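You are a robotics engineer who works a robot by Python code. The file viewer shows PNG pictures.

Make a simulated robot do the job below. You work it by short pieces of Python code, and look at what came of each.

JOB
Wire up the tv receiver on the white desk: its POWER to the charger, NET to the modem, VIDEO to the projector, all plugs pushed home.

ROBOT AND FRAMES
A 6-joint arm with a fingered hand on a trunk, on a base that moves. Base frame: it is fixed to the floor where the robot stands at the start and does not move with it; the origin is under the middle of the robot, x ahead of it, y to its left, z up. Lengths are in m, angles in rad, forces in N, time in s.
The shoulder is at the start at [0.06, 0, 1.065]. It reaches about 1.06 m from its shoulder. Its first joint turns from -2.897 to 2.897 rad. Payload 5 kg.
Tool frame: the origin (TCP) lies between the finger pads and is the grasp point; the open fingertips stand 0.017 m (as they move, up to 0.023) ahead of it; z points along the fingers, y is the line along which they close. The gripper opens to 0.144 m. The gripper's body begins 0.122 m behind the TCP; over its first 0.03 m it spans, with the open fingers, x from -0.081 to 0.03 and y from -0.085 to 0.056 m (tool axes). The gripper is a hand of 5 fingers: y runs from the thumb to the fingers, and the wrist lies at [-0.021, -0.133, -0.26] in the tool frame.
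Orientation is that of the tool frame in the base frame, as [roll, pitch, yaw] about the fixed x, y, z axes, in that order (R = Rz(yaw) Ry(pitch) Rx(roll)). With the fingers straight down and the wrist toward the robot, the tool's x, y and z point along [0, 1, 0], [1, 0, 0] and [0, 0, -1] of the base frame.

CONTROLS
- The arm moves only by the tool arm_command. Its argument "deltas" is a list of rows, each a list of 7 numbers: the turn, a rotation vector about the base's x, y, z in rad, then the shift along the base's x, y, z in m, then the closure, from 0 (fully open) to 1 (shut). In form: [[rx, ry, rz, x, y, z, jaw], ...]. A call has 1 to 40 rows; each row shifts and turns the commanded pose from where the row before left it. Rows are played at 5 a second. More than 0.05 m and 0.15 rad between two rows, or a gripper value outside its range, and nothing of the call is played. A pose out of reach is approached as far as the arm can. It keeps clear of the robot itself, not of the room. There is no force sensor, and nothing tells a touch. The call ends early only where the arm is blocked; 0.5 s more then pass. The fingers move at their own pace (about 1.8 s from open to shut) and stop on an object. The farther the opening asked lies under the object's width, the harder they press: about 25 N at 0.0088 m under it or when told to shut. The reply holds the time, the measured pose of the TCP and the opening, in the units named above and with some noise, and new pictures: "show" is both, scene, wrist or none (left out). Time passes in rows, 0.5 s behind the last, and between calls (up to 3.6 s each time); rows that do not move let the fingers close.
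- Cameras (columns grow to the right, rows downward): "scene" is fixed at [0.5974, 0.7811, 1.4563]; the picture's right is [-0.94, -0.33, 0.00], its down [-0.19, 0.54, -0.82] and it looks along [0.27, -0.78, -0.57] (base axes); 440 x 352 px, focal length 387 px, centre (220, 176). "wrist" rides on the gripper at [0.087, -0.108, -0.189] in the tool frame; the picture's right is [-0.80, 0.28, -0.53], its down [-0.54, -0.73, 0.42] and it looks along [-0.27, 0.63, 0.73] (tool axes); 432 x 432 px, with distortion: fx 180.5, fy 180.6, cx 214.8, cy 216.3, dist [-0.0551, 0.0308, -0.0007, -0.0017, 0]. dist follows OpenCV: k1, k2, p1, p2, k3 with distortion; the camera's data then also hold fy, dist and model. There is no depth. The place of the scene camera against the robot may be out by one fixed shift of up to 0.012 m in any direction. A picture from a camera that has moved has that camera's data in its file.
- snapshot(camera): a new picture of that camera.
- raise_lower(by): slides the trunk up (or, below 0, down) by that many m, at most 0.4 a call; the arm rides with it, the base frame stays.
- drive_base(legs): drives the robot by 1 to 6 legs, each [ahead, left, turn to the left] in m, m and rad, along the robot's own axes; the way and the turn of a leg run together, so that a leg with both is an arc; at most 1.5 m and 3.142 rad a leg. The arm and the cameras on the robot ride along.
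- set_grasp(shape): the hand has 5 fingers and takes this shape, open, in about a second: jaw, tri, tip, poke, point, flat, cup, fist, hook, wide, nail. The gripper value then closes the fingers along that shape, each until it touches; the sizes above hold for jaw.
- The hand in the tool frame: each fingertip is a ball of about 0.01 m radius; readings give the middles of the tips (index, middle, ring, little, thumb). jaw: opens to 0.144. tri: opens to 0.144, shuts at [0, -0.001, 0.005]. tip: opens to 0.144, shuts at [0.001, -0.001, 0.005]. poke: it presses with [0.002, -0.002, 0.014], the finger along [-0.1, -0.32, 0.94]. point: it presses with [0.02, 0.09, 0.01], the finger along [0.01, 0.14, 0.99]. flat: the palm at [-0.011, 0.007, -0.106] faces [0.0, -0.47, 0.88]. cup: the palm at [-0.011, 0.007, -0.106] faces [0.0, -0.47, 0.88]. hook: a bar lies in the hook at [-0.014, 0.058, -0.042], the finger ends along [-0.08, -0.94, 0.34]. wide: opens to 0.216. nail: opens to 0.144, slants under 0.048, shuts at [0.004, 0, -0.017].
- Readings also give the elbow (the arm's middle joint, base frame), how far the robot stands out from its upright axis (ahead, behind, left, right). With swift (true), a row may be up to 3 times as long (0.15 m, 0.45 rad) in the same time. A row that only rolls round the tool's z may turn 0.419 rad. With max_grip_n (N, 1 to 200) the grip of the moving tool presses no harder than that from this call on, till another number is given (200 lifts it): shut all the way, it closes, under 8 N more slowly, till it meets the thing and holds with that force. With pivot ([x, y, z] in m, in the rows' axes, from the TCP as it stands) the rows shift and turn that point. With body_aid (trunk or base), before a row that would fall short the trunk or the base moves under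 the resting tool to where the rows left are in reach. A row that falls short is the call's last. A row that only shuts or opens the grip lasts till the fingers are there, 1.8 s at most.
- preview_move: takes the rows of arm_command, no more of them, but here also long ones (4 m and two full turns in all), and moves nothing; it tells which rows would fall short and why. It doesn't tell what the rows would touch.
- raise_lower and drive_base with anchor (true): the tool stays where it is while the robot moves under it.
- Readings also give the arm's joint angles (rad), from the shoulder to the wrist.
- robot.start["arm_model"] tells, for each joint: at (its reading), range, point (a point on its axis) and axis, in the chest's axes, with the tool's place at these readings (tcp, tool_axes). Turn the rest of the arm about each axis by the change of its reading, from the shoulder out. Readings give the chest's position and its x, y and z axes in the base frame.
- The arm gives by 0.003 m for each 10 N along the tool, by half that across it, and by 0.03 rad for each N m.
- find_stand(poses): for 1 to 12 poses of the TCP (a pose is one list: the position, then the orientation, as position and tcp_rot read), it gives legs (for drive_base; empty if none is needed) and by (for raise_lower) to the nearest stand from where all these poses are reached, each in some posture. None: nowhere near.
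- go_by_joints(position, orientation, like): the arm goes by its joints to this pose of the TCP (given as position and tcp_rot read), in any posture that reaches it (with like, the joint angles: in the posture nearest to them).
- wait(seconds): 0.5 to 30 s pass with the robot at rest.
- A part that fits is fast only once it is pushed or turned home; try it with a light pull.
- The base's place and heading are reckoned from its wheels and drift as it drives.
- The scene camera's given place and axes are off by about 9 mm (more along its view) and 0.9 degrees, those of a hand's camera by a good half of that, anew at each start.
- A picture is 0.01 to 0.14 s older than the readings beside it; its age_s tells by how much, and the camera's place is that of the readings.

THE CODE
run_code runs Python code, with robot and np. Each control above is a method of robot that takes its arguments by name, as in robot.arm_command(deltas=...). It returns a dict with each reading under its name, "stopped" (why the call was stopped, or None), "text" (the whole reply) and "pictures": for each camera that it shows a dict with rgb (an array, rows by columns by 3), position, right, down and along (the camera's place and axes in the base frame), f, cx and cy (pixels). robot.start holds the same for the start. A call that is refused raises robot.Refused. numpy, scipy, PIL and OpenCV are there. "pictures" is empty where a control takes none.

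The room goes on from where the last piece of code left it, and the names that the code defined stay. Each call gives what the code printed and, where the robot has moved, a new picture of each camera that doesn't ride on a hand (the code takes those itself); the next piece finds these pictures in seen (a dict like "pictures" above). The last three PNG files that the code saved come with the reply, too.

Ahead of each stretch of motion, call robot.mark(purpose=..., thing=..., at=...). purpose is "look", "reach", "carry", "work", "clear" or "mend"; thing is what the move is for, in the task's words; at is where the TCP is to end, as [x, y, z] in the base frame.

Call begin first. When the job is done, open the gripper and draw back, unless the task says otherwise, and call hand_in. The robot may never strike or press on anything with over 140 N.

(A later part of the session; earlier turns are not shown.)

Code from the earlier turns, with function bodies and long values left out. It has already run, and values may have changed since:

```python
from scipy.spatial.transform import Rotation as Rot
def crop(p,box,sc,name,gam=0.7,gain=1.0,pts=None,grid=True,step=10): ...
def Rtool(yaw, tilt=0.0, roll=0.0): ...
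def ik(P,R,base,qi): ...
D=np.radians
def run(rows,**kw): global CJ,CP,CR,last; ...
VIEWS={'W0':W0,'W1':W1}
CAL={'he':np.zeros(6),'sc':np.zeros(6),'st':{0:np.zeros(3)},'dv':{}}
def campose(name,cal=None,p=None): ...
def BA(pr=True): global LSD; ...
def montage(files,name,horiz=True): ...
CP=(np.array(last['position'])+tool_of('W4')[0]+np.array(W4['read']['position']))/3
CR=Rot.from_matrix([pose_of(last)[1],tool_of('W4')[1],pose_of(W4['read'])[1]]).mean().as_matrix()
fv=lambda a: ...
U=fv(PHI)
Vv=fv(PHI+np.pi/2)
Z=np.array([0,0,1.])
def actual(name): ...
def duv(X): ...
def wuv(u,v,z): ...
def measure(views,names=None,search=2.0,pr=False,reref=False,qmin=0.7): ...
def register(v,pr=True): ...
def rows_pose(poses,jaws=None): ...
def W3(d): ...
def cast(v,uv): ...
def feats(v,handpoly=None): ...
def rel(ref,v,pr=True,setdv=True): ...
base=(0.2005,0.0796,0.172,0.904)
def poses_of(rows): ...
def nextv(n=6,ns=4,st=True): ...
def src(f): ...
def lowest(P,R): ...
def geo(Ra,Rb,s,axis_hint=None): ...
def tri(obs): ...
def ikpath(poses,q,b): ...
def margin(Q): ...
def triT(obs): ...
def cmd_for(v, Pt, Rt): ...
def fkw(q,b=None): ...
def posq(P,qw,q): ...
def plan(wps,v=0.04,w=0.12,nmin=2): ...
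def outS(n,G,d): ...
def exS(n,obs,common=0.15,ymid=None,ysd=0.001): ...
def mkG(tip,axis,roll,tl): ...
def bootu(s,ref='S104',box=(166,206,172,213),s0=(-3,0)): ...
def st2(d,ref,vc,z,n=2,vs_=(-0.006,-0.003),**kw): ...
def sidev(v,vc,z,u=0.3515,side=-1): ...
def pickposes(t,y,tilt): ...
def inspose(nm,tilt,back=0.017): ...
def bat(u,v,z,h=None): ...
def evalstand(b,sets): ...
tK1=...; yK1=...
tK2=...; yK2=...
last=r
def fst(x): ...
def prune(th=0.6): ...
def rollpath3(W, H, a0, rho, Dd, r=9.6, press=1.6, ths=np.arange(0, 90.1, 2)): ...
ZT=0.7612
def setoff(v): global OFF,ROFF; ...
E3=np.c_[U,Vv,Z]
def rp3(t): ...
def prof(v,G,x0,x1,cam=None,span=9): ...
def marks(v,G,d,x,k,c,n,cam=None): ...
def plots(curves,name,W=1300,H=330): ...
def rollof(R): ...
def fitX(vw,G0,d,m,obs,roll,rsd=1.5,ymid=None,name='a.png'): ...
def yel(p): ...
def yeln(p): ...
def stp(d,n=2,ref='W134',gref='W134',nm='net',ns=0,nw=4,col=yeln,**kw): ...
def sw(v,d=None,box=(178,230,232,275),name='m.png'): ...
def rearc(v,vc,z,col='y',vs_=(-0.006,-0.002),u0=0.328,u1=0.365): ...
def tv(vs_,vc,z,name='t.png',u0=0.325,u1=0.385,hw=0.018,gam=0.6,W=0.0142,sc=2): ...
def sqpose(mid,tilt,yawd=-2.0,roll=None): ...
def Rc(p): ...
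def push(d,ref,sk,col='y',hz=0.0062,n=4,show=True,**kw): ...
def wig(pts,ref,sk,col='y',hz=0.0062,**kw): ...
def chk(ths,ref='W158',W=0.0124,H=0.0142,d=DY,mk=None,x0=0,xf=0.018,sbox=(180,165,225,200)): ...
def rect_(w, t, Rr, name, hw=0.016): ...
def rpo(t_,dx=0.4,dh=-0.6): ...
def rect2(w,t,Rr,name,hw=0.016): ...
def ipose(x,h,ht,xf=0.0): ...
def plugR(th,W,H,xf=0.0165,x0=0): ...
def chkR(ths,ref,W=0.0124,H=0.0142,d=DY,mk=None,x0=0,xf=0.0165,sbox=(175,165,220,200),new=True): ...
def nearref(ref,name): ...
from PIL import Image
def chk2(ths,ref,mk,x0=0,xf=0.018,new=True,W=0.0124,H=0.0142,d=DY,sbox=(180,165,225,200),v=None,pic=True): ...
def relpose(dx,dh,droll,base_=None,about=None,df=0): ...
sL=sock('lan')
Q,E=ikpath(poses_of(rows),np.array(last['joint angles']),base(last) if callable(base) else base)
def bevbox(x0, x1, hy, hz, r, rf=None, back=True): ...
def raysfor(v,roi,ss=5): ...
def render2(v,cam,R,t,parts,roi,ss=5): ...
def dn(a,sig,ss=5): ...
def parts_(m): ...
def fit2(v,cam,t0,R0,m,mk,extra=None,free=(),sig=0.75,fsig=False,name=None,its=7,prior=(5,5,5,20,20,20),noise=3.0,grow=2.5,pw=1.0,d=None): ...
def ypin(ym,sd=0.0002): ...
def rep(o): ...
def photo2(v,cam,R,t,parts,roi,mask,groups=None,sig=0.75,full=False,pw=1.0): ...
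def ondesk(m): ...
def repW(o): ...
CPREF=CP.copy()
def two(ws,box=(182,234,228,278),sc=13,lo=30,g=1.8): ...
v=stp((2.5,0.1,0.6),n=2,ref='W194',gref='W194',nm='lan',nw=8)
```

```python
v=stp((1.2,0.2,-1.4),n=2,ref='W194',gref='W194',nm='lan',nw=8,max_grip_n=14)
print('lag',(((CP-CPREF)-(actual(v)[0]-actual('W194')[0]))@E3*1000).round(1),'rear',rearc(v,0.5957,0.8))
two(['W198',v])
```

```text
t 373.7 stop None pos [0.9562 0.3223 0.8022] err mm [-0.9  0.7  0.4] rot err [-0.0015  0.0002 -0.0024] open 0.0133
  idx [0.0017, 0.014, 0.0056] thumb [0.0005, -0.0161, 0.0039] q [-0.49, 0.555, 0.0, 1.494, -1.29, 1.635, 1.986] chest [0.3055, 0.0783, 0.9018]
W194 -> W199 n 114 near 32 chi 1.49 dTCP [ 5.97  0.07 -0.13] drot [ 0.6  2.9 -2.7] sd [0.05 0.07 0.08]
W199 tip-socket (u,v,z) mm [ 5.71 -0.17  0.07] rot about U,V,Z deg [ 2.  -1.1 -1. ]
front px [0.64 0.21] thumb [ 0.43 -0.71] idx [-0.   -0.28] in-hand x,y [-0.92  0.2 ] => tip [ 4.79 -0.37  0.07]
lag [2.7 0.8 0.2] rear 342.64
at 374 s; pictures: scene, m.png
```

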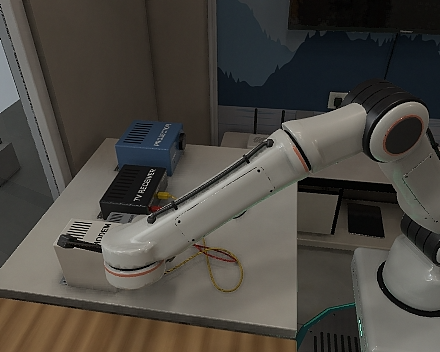

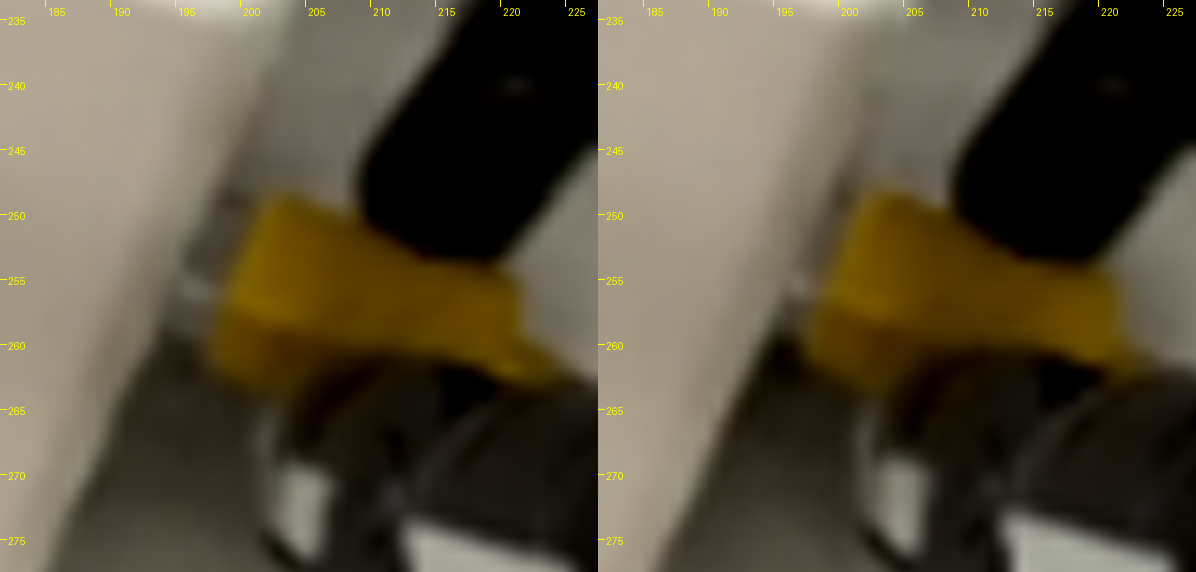

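```python
tv(['W194','W197','W198','W199'],0.5957,0.7938+0.0062,sc=3)
```

```text
at 374 s; pictures: t.png
```

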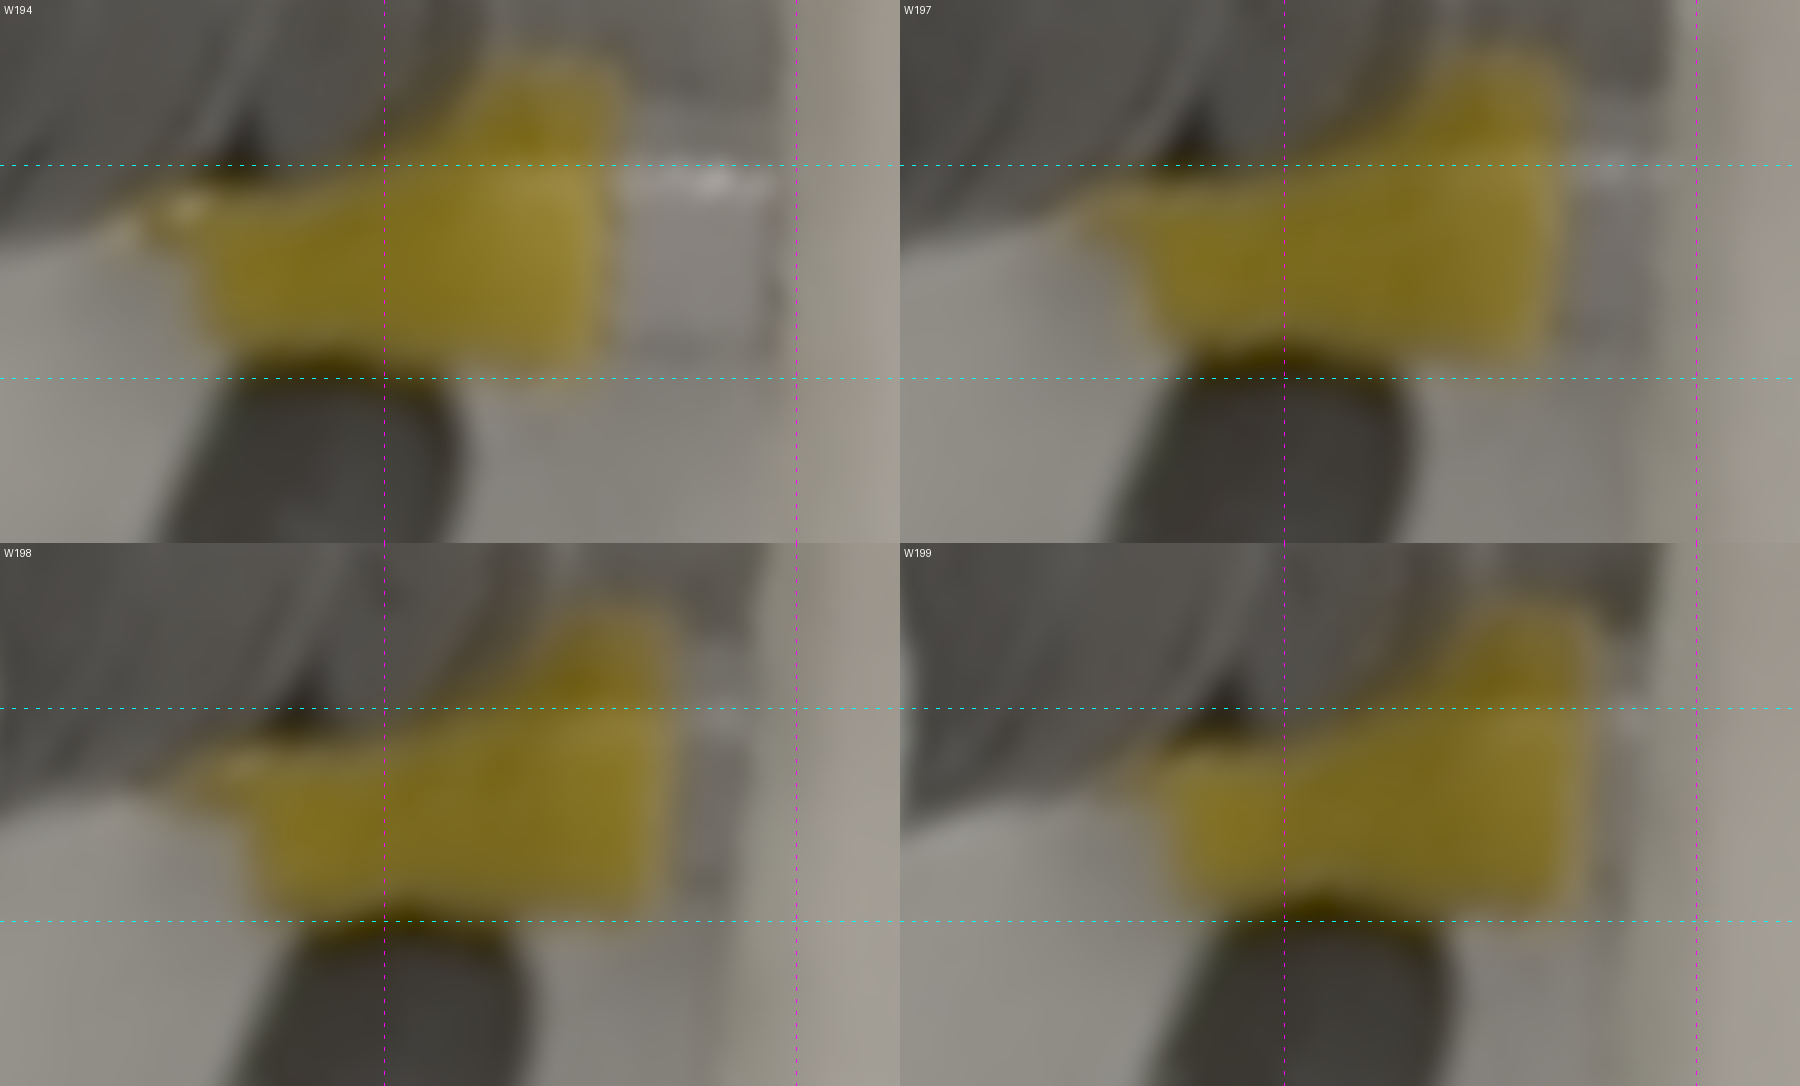

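```python
skL=duv(sL)
v=push((3.0,0.2,0.0),'W194',skL,n=3)
```

```text
t 374.5 stop None pos [0.9581 0.3222 0.8021] err mm [-1.9 -0.1  0.3] rot err [-0.0009  0.0024 -0.0051] open 0.0132
  idx [0.0017, 0.014, 0.0056] thumb [-0.0002, -0.0161, 0.0042] q [-0.489, 0.562, 0.0, 1.482, -1.292, 1.641, 1.981] chest [0.3053, 0.0782, 0.9018]
W194 -> W200 n 126 near 48 chi 1.85 dTCP [ 8.19  0.38 -0.37] drot [ 1.   3.8 -3.8] sd [0.04 0.04 0.06]
rear u 344.86 lag [3.5 0.7 0.5] thumb [ 0.62 -0.83] idx [ 0.01 -0.27]
at 375 s; pictures: scene, t.png
```

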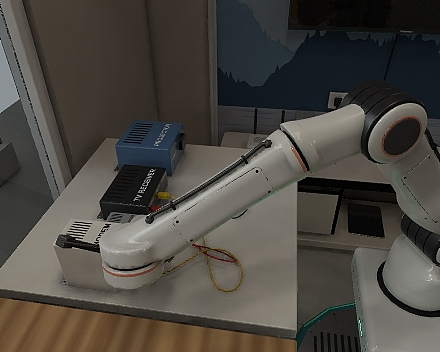

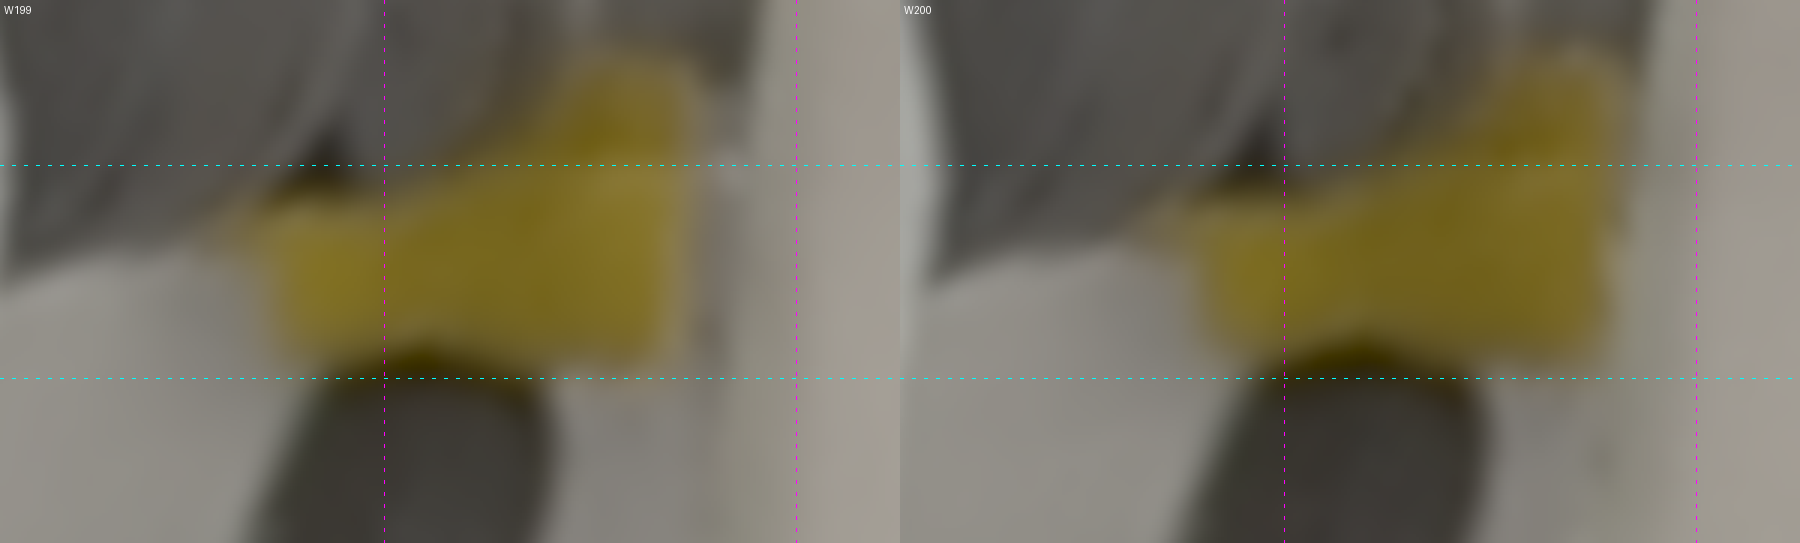

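```python
v=push((3.5,0.0,0.5),'W194',skL,n=3)
```

```text
t 375.3 stop None pos [0.9585 0.3235 0.8014] err mm [-4.9  0.6 -0.9] rot err [-0.0022  0.0042 -0.0044] open 0.0132
  idx [0.0012, 0.0152, 0.0055] thumb [-0.0002, -0.0161, 0.0042] q [-0.489, 0.567, 0.0, 1.471, -1.292, 1.646, 1.972] chest [0.3057, 0.0782, 0.9032]
W194 -> W201 n 123 near 49 chi 1.78 dTCP [9.74 0.41 0.03] drot [ 0.8  6.4 -5. ] sd [0.04 0.06 0.06]
rear u 345.45 lag [5.5 0.7 0.6] thumb [ 0.96 -0.9 ] idx [ 0.12 -0.4 ]
at 375 s; pictures: scene, t.png
```

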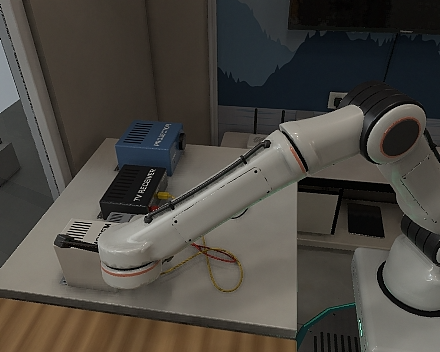

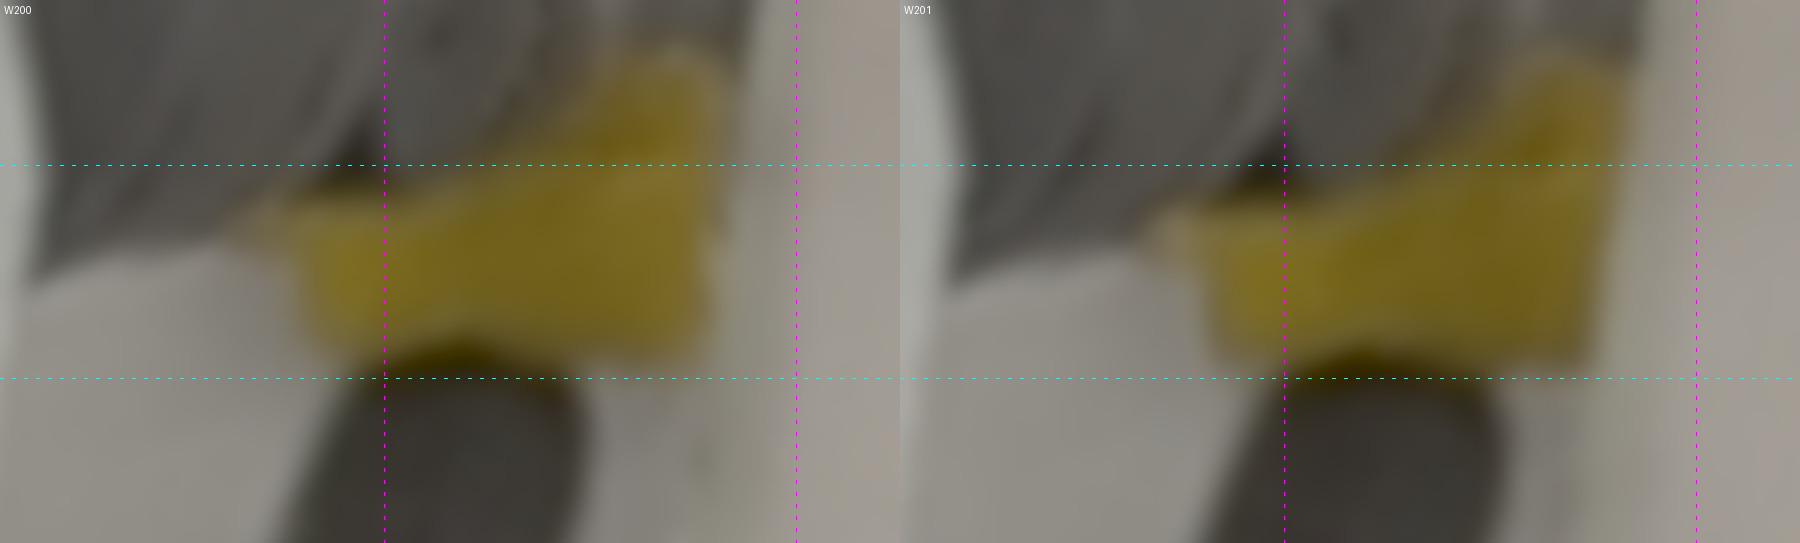

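```python
v=wig([(0,0,-0.8),(0.2,0,-1.6)],'W194',skL)
```

```text
t 376.2 stop None pos [0.961  0.3227 0.8008] err mm [-2.6 -0.3  0.1] rot err [-0.0007  0.0014 -0.0061] open 0.0132
  idx [0.0012, 0.0152, 0.0055] thumb [-0.0018, -0.0159, 0.0038] q [-0.487, 0.571, 0.0, 1.471, -1.292, 1.642, 1.977] chest [0.3057, 0.0782, 0.9032]
W194 -> W202 n 120 near 49 chi 1.46 dTCP [10.66  0.32 -0.95] drot [ 0.4  4.1 -5.4] sd [0.03 0.04 0.05]
rear u 345.95 lag [ 4.7  0.8 -0. ] thumb [ 1.26 -0.83]
at 376 s; pictures: scene, t.png
```

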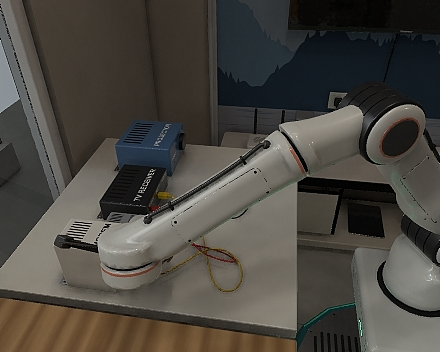

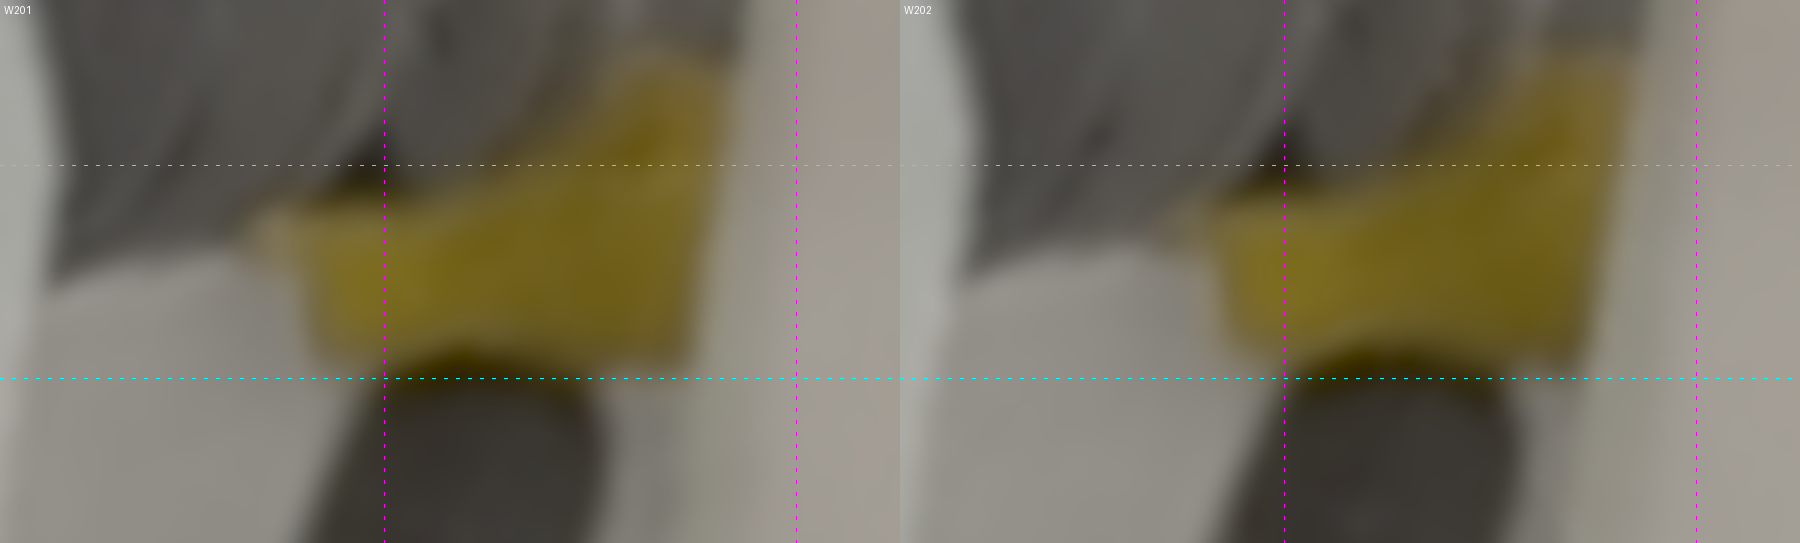

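```python
v=wig([(0,0,0.3),(1.0,0,0.6),(2.0,0,0.8),(3.0,0,1.0)],'W194',skL,max_grip_n=24)
for w in ['W150','W152','W154']: print(w,duv(campose(w)[1]).round(3),rearc(w,0.3313,0.8))
```

```text
t 377.3 stop None pos [0.9628 0.3228 0.8019] err mm [-3.8 -0.7  0.2] rot err [-0.0009  0.0024 -0.0081] open 0.0124
  idx [0.0036, 0.015, 0.0047] thumb [-0.0002, -0.0148, 0.0029] q [-0.485, 0.578, 0.0, 1.457, -1.293, 1.649, 1.969] chest [0.3058, 0.078, 0.9032]
W194 -> W203 n 98 near 35 chi 1.93 dTCP [13.01  0.11 -0.23] drot [ 0.2  5.8 -6.5] sd [0.04 0.07 0.08]
rear u 349.24 lag [5.4 1.  0.2] thumb [ 0.95 -1.58]
W150 [0.424 0.446 0.992] 348.87
W152 [0.427 0.446 0.991] 349.06
W154 [0.352 0.446 1.001] 350.05
at 377 s; pictures: scene, t.png
```

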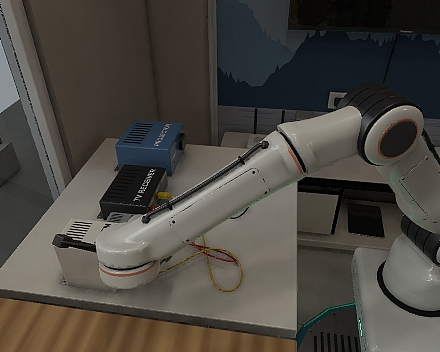

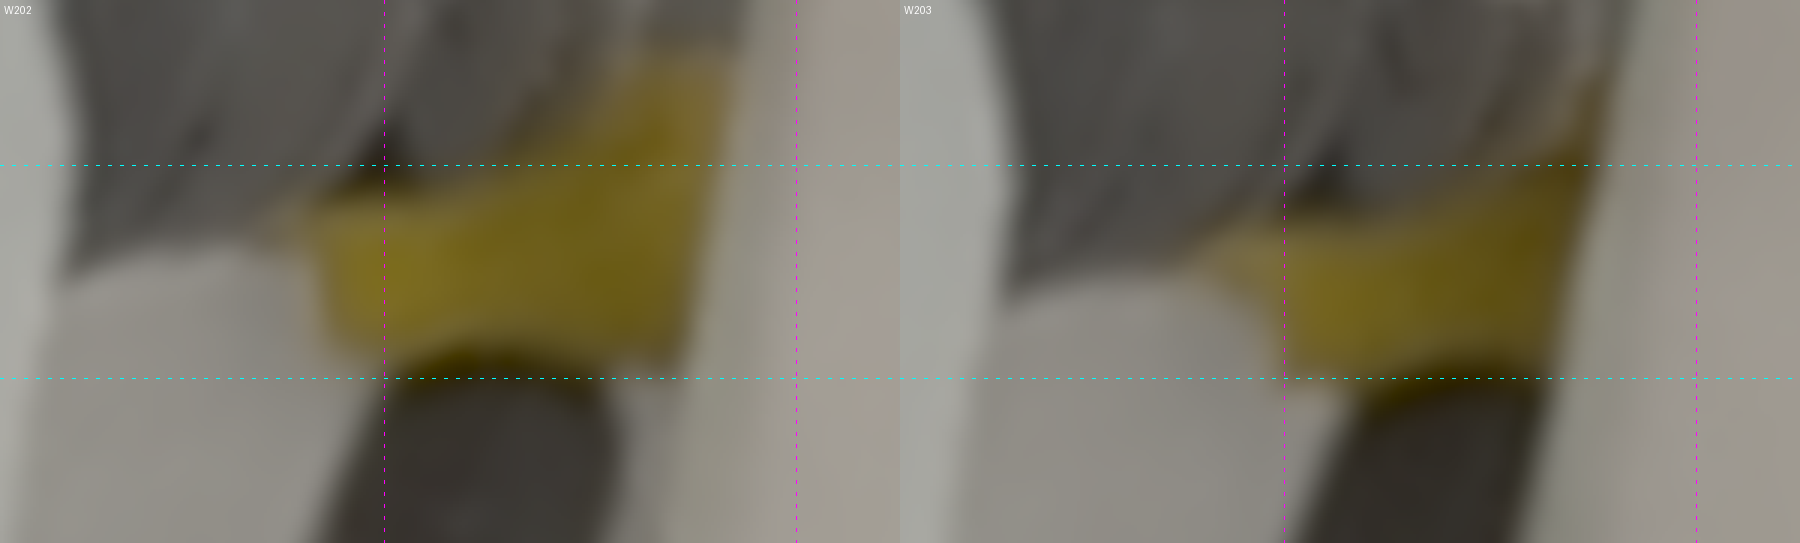

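```python
v=wig([(1.0,0,0.0),(2.0,0.1,-0.2)],'W194',skL)
```

```text
t 378.0 stop None pos [0.9647 0.3242 0.8006] err mm [-3.8  0.2 -0.9] rot err [-0.0014  0.0053 -0.0051] open 0.0124
  idx [0.0017, 0.0152, 0.0049] thumb [0.0, -0.015, 0.0031] q [-0.485, 0.583, 0.0, 1.45, -1.295, 1.649, 1.965] chest [0.3058, 0.078, 0.9032]
W194 -> W204 n 99 near 33 chi 1.79 dTCP [15.19  0.64 -0.39] drot [-0.1  6.3 -6.1] sd [0.03 0.06 0.06]
rear u 350.27 lag [5.2 0.6 0.2] thumb [ 1.29 -1.31]
at 378 s; pictures: scene, t.png
```

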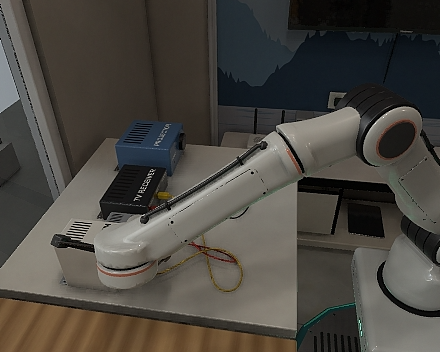

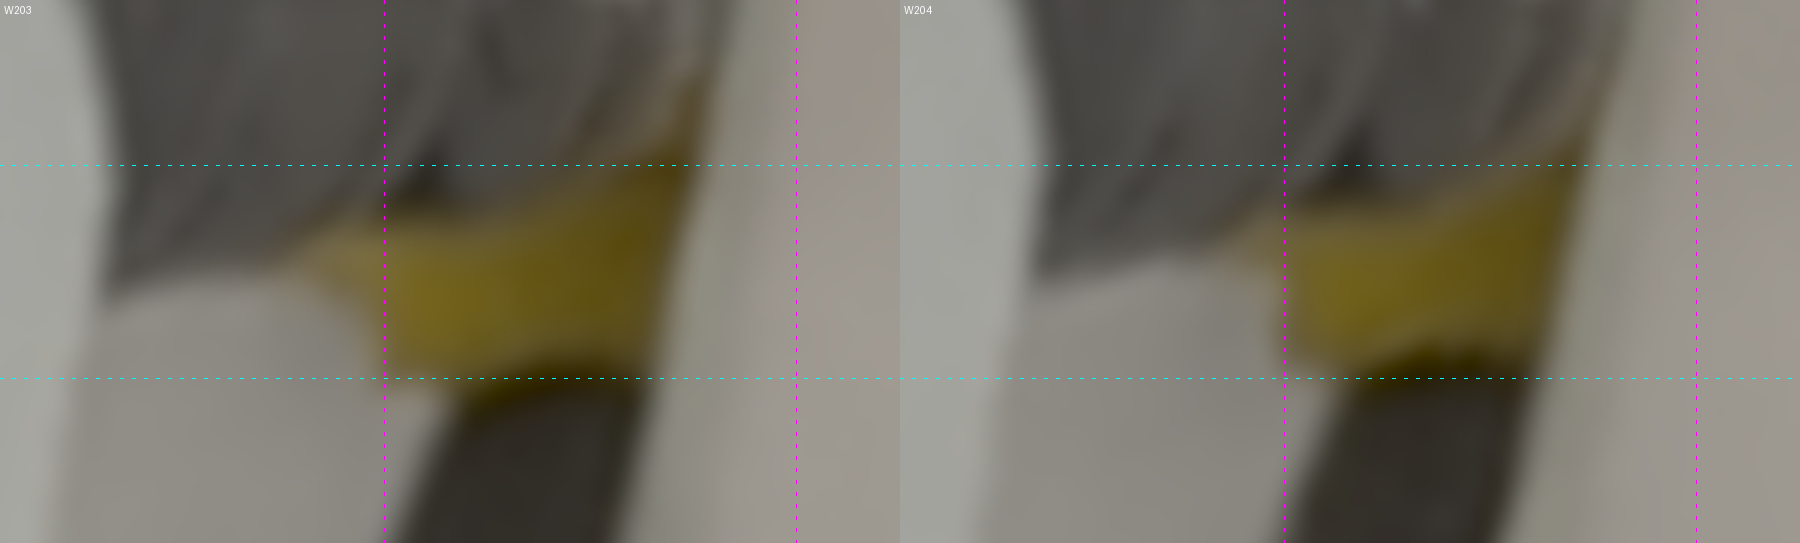

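```python
mid=np.array([0.001,0.0,0.004]);poses=[]
for s_,du in [(0,-2.2),(0.15,-4.4),(0.55,-4.8),(1.0,-4.8)]:
    R=Rot.from_rotvec(-Vv*D(8*s_)).as_matrix()@CR;poses.append((CP+CR@mid+U*du/1000-R@mid,R))
run(rows_pose(poses),max_grip_n=10)
v=nextv(16,0);rel('W194',v);print(duv(campose(v)[1]).round(3),rearc(v,0.5957,0.8),'lag',(((CP-CPREF)-(actual(v)[0]-actual('W194')[0]))@E3*1000).round(1))
tv(['W204',v],0.5957,0.8,sc=3)
tv(['W153','W154'],0.3313,0.8,sc=3,name='t2.png')
```

```text
t 379.3 stop None pos [0.9633 0.3242 0.8001] err mm [-0.   1.2 -1.1] rot err [-0.0039  0.0035 -0.0027] open 0.0125
  idx [0.0017, 0.0152, 0.0049] thumb [0.0006, -0.0162, 0.0042] q [-0.511, 0.52, 0.0, 1.592, -1.34, 1.525, 2.208] chest [0.3065, 0.0792, 0.9035]
W194 -> W205 n 111 near 40 chi 1.76 dTCP [13.87  0.89 -0.92] drot [  -3.1 -137.8   -4.4] sd [0.08 0.06 0.09]
[0.368 0.722 0.999] 350.86 lag [1.3 0.3 0.4]
at 379 s; pictures: scene, t.png, t2.png
```

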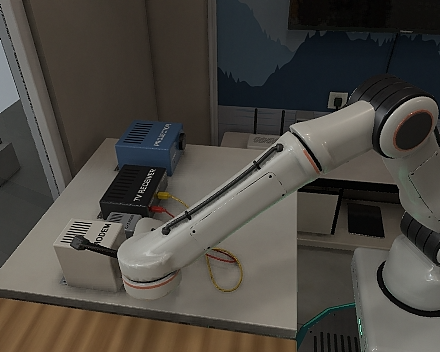

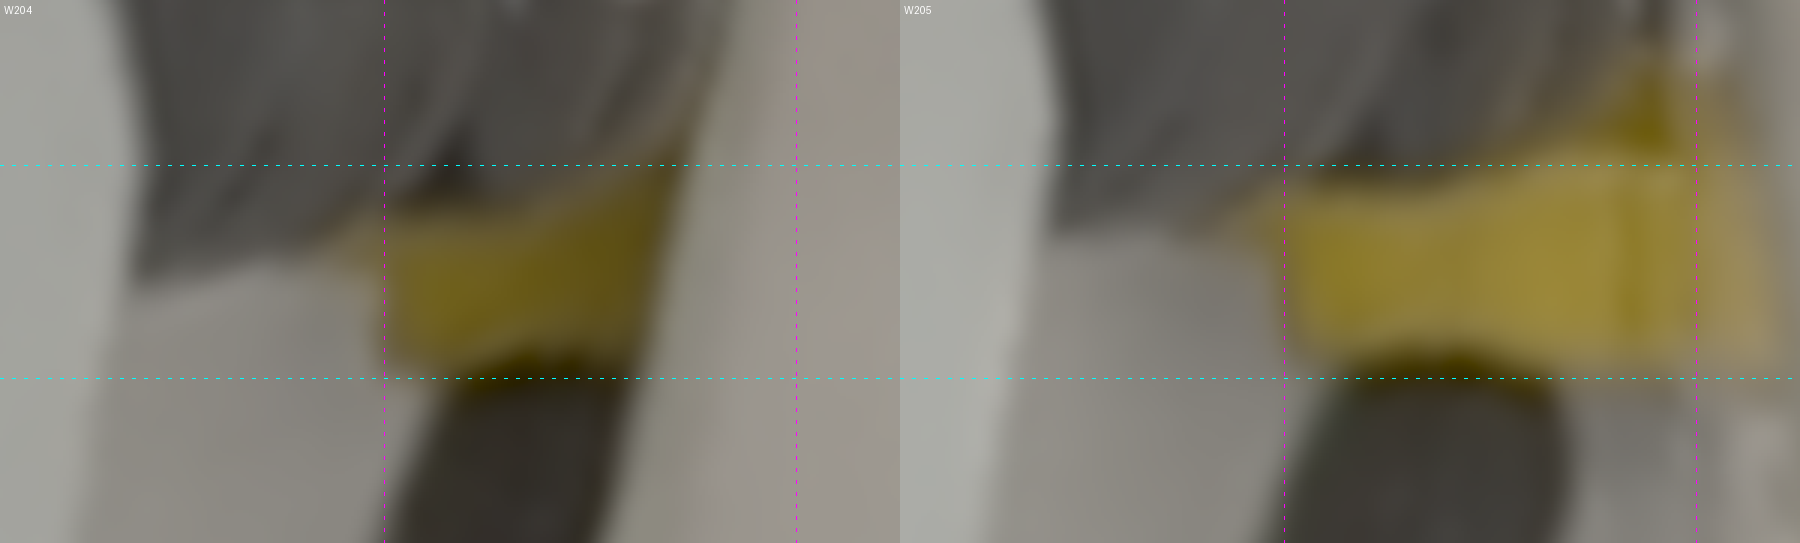

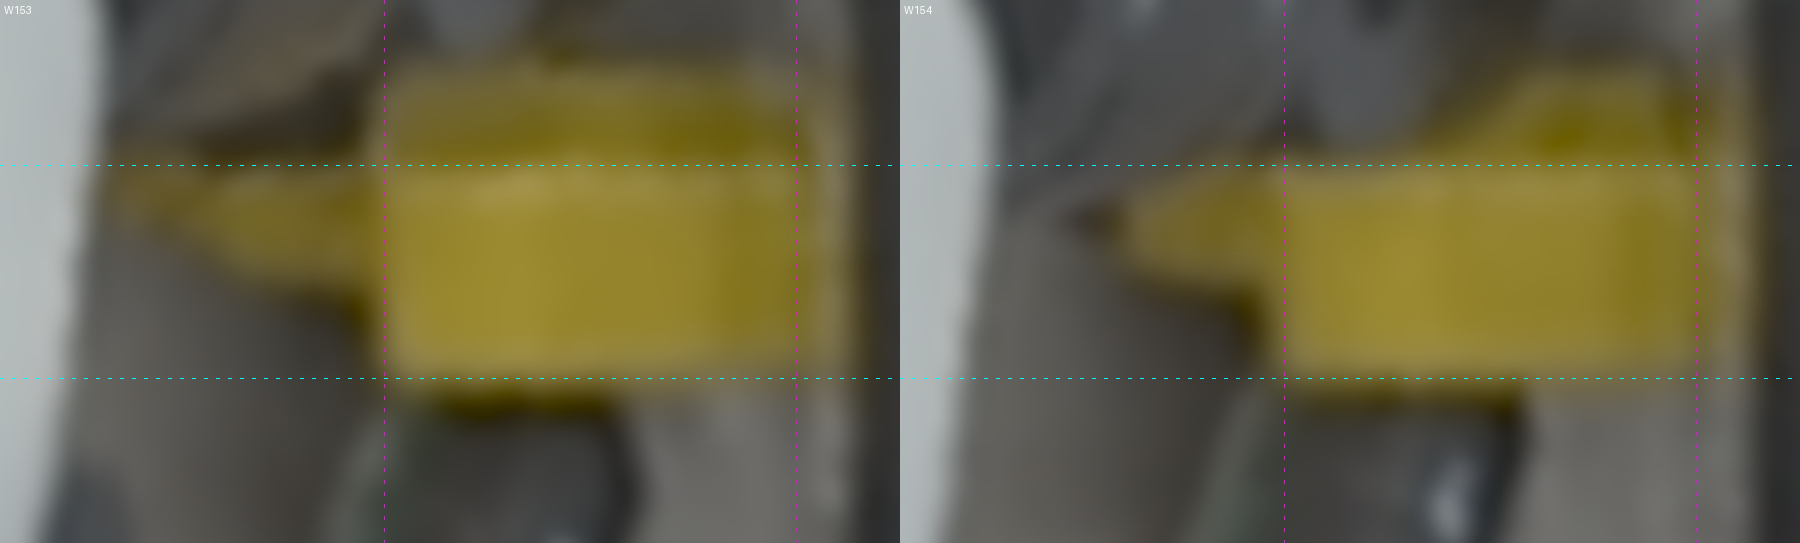

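```python
robot.mark(purpose='work',thing='light pull on the yellow plug in the modem LAN socket',at=(CP-U*0.0035).tolist())
v=push((-3.6,0,0),'W205',skL,n=2)
```

```text
t 380.0 stop None pos [0.9614 0.323  0.8002] err mm [ 1.6  0.6 -1. ] rot err [-0.0022 -0.0013 -0.0013] open 0.0109
  idx [0.0015, 0.0138, 0.0069] thumb [0.0022, -0.0167, 0.004] q [-0.513, 0.513, 0.0, 1.6, -1.34, 1.522, 2.213] chest [0.3067, 0.0793, 0.9035]
W205 -> W206 n 131 near 44 chi 1.08 dTCP [-1.44  0.1   0.18] drot [ 0.1 -1.   1.2] sd [0.04 0.05 0.06]
rear u 350.45 lag [13.   1.1 -0.7] thumb [-0.36 -0.53] idx [-0.24  0.28]
at 380 s; pictures: scene, t.png
```

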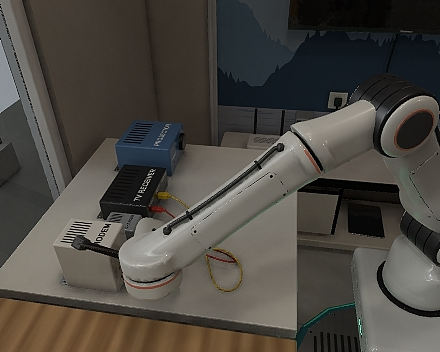

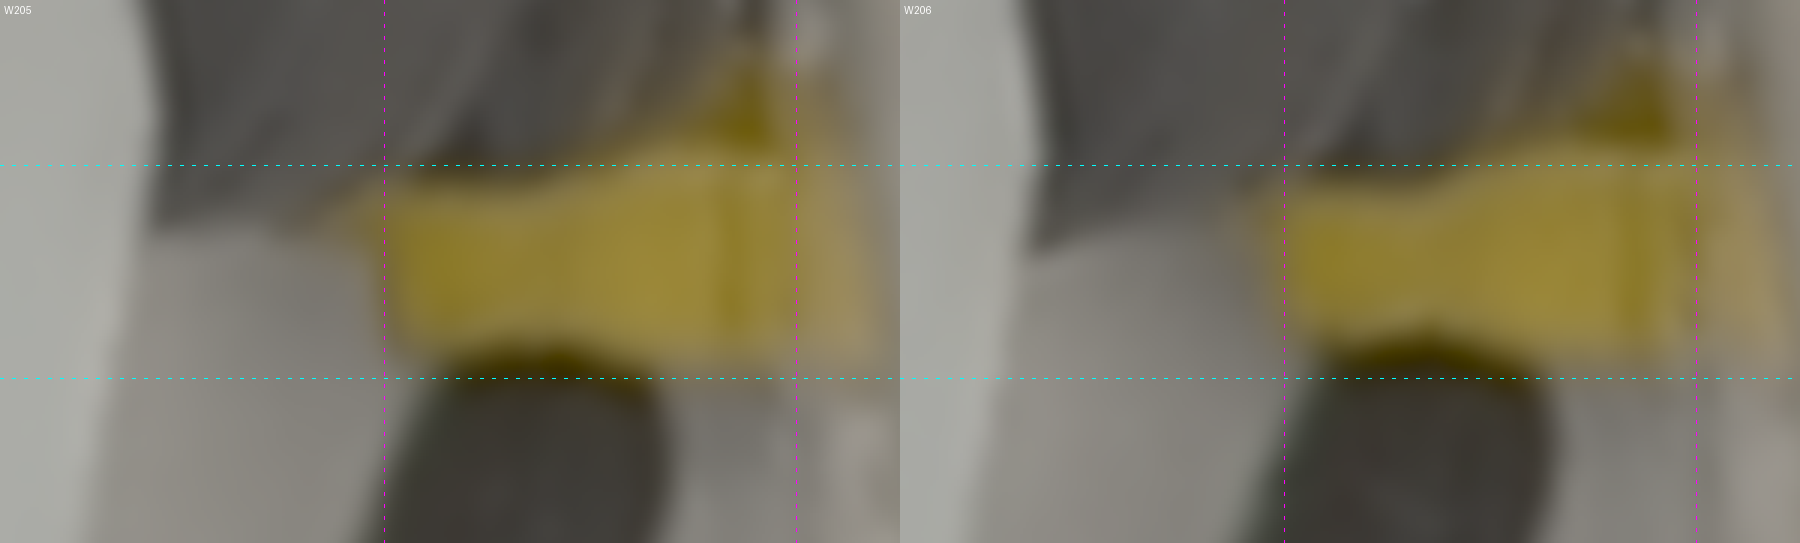

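```python
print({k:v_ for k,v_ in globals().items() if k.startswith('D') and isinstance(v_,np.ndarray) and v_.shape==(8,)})
print(tK1,tK2,yK1,yK2,duv(tK1),duv(tK2))
yaw=yK1;l=fv(yaw+np.pi/2)
Rh=Rtool(yaw,D(5),D(3));Ph=tK1-fv(yaw)*0.017+l*(0.005-0.017);Ph[2]=ZT+0.062
print('hover',duv(Ph))
R0_=CR.copy()
wps=[(CP+U*0.002,CR,0.90,0.002),(CP+W3(np.array([-0.003,0,0.016])),CR,0.90,0.015),(wuv(0.32,0.575,0.86),geo(R0_,Rh,0.06),0.90,0.04),(wuv(0.21,0.36,0.89),geo(R0_,Rh,0.55),0.90,0.045),(Ph+Z*0.025+W3(np.array([0.015,0.03,0])),geo(R0_,Rh,0.96),0.90,0.045),(Ph,Rh,0.90,0.025)]
rows=plan(wps,w=0.135);print(len(rows))
pv=robot.preview_move(deltas=rows);print(pv['text'])
Q,E=ikpath(poses_of(rows),np.array(last['joint angles']),base(last));print(margin(Q),Q[-1].round(2),np.abs(E).max())
print([lowest(*p) for p in poses_of(rows)])
for tl_,ro in [(5,3),(5,20),(20,0),(5,0)]:
    q_,e=ik(Ph-Z*0.045,Rtool(yaw,D(tl_),D(ro)),base(last),Q[-1]);print(tl_,ro,q_.round(2),margin(q_[None]),np.abs(e).max().round(4))
```

```text
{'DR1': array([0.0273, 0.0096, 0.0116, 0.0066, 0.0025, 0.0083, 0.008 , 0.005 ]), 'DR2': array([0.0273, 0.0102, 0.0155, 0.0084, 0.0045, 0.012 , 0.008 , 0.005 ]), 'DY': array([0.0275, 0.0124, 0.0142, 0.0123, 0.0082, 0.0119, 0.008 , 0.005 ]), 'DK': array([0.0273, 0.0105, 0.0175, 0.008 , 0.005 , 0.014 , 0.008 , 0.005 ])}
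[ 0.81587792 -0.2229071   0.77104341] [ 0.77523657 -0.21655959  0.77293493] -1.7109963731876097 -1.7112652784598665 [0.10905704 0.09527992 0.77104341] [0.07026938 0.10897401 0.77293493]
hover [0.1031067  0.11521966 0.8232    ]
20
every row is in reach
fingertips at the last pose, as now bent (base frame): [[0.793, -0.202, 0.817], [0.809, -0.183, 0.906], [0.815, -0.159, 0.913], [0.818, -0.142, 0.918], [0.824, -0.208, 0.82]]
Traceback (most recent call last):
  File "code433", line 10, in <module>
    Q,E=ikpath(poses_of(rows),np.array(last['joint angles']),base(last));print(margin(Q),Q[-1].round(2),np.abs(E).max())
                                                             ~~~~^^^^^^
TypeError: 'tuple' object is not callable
at 380 s; pictures: scene
```

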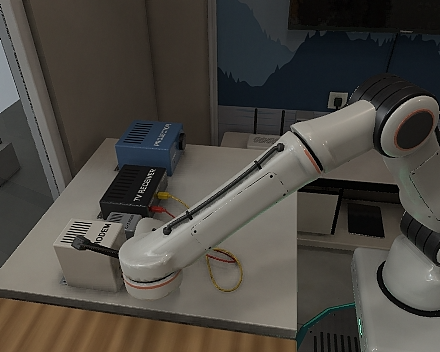

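```python
Q,E=ikpath(poses_of(rows),np.array(last['joint angles']),base);print(margin(Q),Q[-1].round(2),np.abs(E).max())
print([tuple(float(a) for a in lowest(*p)) for p in poses_of(rows)])
for tl_,ro in [(5,3),(5,20),(20,0),(5,0)]:
    q_,e=ik(Ph-Z*0.045,Rtool(yaw,D(tl_),D(ro)),base,Q[-1]);print(tl_,ro,q_.round(2),margin(q_[None]),np.abs(e).max().round(4))
print(np.abs(np.diff(Q,axis=0)).max(0).round(2))
```

```text
[2.25 1.49 0.92 1.52 0.57 0.79] [ 0.62  0.57  0.    1.32 -1.05  2.26  2.07] 1.2145248660693888e-08
[(0.028, 0.386), (0.031, 0.386), (0.049, 0.38), (0.081, 0.372), (0.093, 0.369), (0.1, 0.367), (0.105, 0.367), (0.109, 0.366), (0.111, 0.362), (0.112, 0.356), (0.113, 0.346), (0.112, 0.333), (0.109, 0.329), (0.103, 0.323), (0.095, 0.312), (0.086, 0.311), (0.076, 0.308), (0.066, 0.302), (0.052, 0.296), (0.044, 0.294)]
5 3 [ 0.62  0.61  0.    1.38 -0.96  2.11  2.18] [2.25 1.45 1.19 1.9  0.75 0.82] 0.0
5 20 [ 0.66  0.37  0.    1.68 -0.65  1.62  2.42] [2.2  1.69 0.89 2.21 1.24 0.59] 0.0
20 0 [ 0.51  0.63  0.    1.41 -1.12  2.12  2.41] [2.35 1.43 1.15 1.74 0.75 0.59] 0.0
5 0 [ 0.61  0.65  0.    1.32 -1.03  2.21  2.12] [2.25 1.4  1.24 1.83 0.65 0.88] 0.0
[0.11 0.07 0.   0.06 0.02 0.08 0.05]
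at 380 s; pictures: none, as the robot has not moved
```

```python
robot.mark(purpose='reach',thing='black video plug for the receiver VIDEO socket',at=Ph.tolist())
run(rows,max_grip_n=8)
v=nextv(16,12);register(v)
Image.fromarray(np.clip(VIEWS[v]['rgb'],0,255).astype(np.uint8)).resize((1080,1080),Image.LANCZOS).save('w.png')
crop(VIEWS['S'+v[1:]],(90,120,300,300),6,'s.png',gam=0.7)
crop(VIEWS[v],(150,195,250,290),10,'m.png',gam=0.6)
```

```text
t 385.1 stop None pos [ 0.8069 -0.202   0.8233] err mm [0.5 2.4 0.1] rot err [0.0004 0.0019 0.0004] open 0.0144
  idx [0.0011, 0.0174, 0.0057] thumb [-0.0003, -0.0186, 0.0045] q [0.616, 0.565, 0.0, 1.326, -1.054, 2.258, 2.075] chest [0.3074, 0.0774, 0.904]
Traceback (most recent call last):
  File "code435", line 3, in <module>
    v=nextv(16,12);register(v)
                   ~~~~~~~~^^^
  File "code37", line 7, in register
    if pr: print(v,'n',len(n),'rms',np.sqrt((res**2).mean()).round(3),'dv',(CAL['dv'][v]*1000).round(1),'TCP',P.round(4),'vs cmd',((P-CP)*1000).round(1),Rot.from_matrix(R@CR.T).as_rotvec().round(4))
                                                                            ~~~~~~~~~^^^
KeyError: 'W207'
at 385 s; pictures: scene
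```

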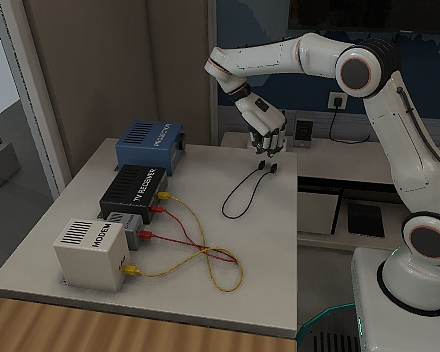

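```python
v='W207'
Image.fromarray(np.clip(VIEWS[v]['rgb'],0,255).astype(np.uint8)).resize((1080,1080),Image.LANCZOS).save('w.png')
crop(VIEWS['S'+v[1:]],(90,120,300,300),6,'s.png',gam=0.7)
crop(VIEWS[v],(150,195,250,290),10,'m.png',gam=0.6)
for f in [campose,BA,measure,cast,feats]: print(src(f))
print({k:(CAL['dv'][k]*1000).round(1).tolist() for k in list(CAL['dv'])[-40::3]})
```

```text
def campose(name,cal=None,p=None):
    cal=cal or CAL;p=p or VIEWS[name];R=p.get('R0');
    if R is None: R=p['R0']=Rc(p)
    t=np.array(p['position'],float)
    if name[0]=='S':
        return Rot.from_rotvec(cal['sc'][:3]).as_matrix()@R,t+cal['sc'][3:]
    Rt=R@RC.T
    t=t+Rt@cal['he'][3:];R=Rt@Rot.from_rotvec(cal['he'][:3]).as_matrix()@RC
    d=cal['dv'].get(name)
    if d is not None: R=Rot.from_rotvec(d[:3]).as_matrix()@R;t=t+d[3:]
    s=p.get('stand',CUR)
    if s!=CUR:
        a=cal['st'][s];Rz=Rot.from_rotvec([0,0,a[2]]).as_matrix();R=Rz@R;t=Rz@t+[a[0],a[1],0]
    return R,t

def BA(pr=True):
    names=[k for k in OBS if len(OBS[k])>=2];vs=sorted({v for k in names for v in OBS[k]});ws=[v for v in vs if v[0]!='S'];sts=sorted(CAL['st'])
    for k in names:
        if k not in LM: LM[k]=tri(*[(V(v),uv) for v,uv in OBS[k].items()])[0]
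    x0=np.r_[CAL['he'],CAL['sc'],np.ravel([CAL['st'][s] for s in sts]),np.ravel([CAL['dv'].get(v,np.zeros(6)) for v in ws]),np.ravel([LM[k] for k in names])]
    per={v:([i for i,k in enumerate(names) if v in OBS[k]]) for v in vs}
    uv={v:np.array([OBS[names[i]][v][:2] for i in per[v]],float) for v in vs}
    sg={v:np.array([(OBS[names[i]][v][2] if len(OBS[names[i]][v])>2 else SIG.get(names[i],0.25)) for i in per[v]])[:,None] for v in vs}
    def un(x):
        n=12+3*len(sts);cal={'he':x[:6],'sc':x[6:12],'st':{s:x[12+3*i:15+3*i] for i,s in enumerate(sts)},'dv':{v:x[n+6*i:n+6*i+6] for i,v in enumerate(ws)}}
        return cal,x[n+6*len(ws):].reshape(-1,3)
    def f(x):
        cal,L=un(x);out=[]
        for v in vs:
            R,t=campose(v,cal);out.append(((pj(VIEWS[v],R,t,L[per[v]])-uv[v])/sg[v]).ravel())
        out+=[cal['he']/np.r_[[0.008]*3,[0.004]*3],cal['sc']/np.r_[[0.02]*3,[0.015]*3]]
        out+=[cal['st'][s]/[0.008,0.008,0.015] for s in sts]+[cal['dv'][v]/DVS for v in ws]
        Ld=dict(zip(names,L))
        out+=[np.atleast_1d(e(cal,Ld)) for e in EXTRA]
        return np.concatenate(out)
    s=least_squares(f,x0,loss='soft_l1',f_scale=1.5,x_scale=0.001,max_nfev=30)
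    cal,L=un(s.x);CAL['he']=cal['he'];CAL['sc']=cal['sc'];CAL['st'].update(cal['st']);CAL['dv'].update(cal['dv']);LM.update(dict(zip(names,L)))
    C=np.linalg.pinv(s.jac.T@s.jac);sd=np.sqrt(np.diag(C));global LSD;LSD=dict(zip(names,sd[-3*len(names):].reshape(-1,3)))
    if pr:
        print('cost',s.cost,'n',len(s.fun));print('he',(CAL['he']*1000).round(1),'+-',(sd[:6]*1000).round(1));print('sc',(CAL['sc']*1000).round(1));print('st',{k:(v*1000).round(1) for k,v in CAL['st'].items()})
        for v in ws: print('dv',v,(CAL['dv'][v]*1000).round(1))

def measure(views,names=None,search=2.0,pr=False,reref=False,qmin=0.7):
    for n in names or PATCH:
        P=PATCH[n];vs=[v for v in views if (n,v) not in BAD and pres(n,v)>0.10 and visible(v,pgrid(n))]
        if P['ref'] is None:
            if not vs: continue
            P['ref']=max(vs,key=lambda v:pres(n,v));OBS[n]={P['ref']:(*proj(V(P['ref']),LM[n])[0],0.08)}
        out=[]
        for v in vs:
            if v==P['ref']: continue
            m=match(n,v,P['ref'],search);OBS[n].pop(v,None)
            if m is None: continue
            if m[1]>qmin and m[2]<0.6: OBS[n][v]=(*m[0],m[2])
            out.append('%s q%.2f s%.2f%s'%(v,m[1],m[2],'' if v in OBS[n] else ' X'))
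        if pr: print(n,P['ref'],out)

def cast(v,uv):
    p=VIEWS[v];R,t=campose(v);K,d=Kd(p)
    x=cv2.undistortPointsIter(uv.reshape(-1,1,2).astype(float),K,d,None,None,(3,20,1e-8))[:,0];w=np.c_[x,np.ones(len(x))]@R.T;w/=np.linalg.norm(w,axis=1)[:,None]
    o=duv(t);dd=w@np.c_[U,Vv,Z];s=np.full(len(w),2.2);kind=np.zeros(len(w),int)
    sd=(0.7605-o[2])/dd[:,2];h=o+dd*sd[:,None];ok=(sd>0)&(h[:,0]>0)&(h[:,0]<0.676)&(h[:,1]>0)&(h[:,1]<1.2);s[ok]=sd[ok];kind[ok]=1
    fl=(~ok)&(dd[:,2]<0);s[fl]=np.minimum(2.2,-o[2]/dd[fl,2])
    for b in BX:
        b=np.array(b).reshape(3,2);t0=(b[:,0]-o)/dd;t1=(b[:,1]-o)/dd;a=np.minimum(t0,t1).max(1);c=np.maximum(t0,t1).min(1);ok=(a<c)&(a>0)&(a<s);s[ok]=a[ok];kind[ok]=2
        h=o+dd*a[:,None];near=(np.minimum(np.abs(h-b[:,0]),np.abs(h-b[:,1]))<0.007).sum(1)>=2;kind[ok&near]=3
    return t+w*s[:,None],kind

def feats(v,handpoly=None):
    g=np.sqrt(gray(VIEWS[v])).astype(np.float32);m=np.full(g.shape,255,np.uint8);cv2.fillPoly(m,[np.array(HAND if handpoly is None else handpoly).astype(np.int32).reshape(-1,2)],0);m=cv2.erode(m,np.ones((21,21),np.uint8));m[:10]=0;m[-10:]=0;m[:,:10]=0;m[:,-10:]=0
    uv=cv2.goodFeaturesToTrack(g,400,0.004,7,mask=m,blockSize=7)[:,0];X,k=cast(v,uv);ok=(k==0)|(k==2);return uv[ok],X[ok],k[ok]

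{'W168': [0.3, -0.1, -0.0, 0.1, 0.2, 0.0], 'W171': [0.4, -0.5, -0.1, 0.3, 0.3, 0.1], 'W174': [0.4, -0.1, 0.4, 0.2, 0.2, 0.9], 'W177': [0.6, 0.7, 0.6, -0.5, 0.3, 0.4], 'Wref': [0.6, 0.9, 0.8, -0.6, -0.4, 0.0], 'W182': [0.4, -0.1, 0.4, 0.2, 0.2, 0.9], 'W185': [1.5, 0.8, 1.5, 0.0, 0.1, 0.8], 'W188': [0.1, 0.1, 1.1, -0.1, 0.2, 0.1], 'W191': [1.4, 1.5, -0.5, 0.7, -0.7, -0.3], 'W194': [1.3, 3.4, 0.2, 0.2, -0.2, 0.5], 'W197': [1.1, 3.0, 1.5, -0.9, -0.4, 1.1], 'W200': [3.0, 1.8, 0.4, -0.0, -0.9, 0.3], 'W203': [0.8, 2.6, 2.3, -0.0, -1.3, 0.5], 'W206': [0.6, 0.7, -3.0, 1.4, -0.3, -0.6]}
at 385 s; pictures: w.png, s.png, m.png
```

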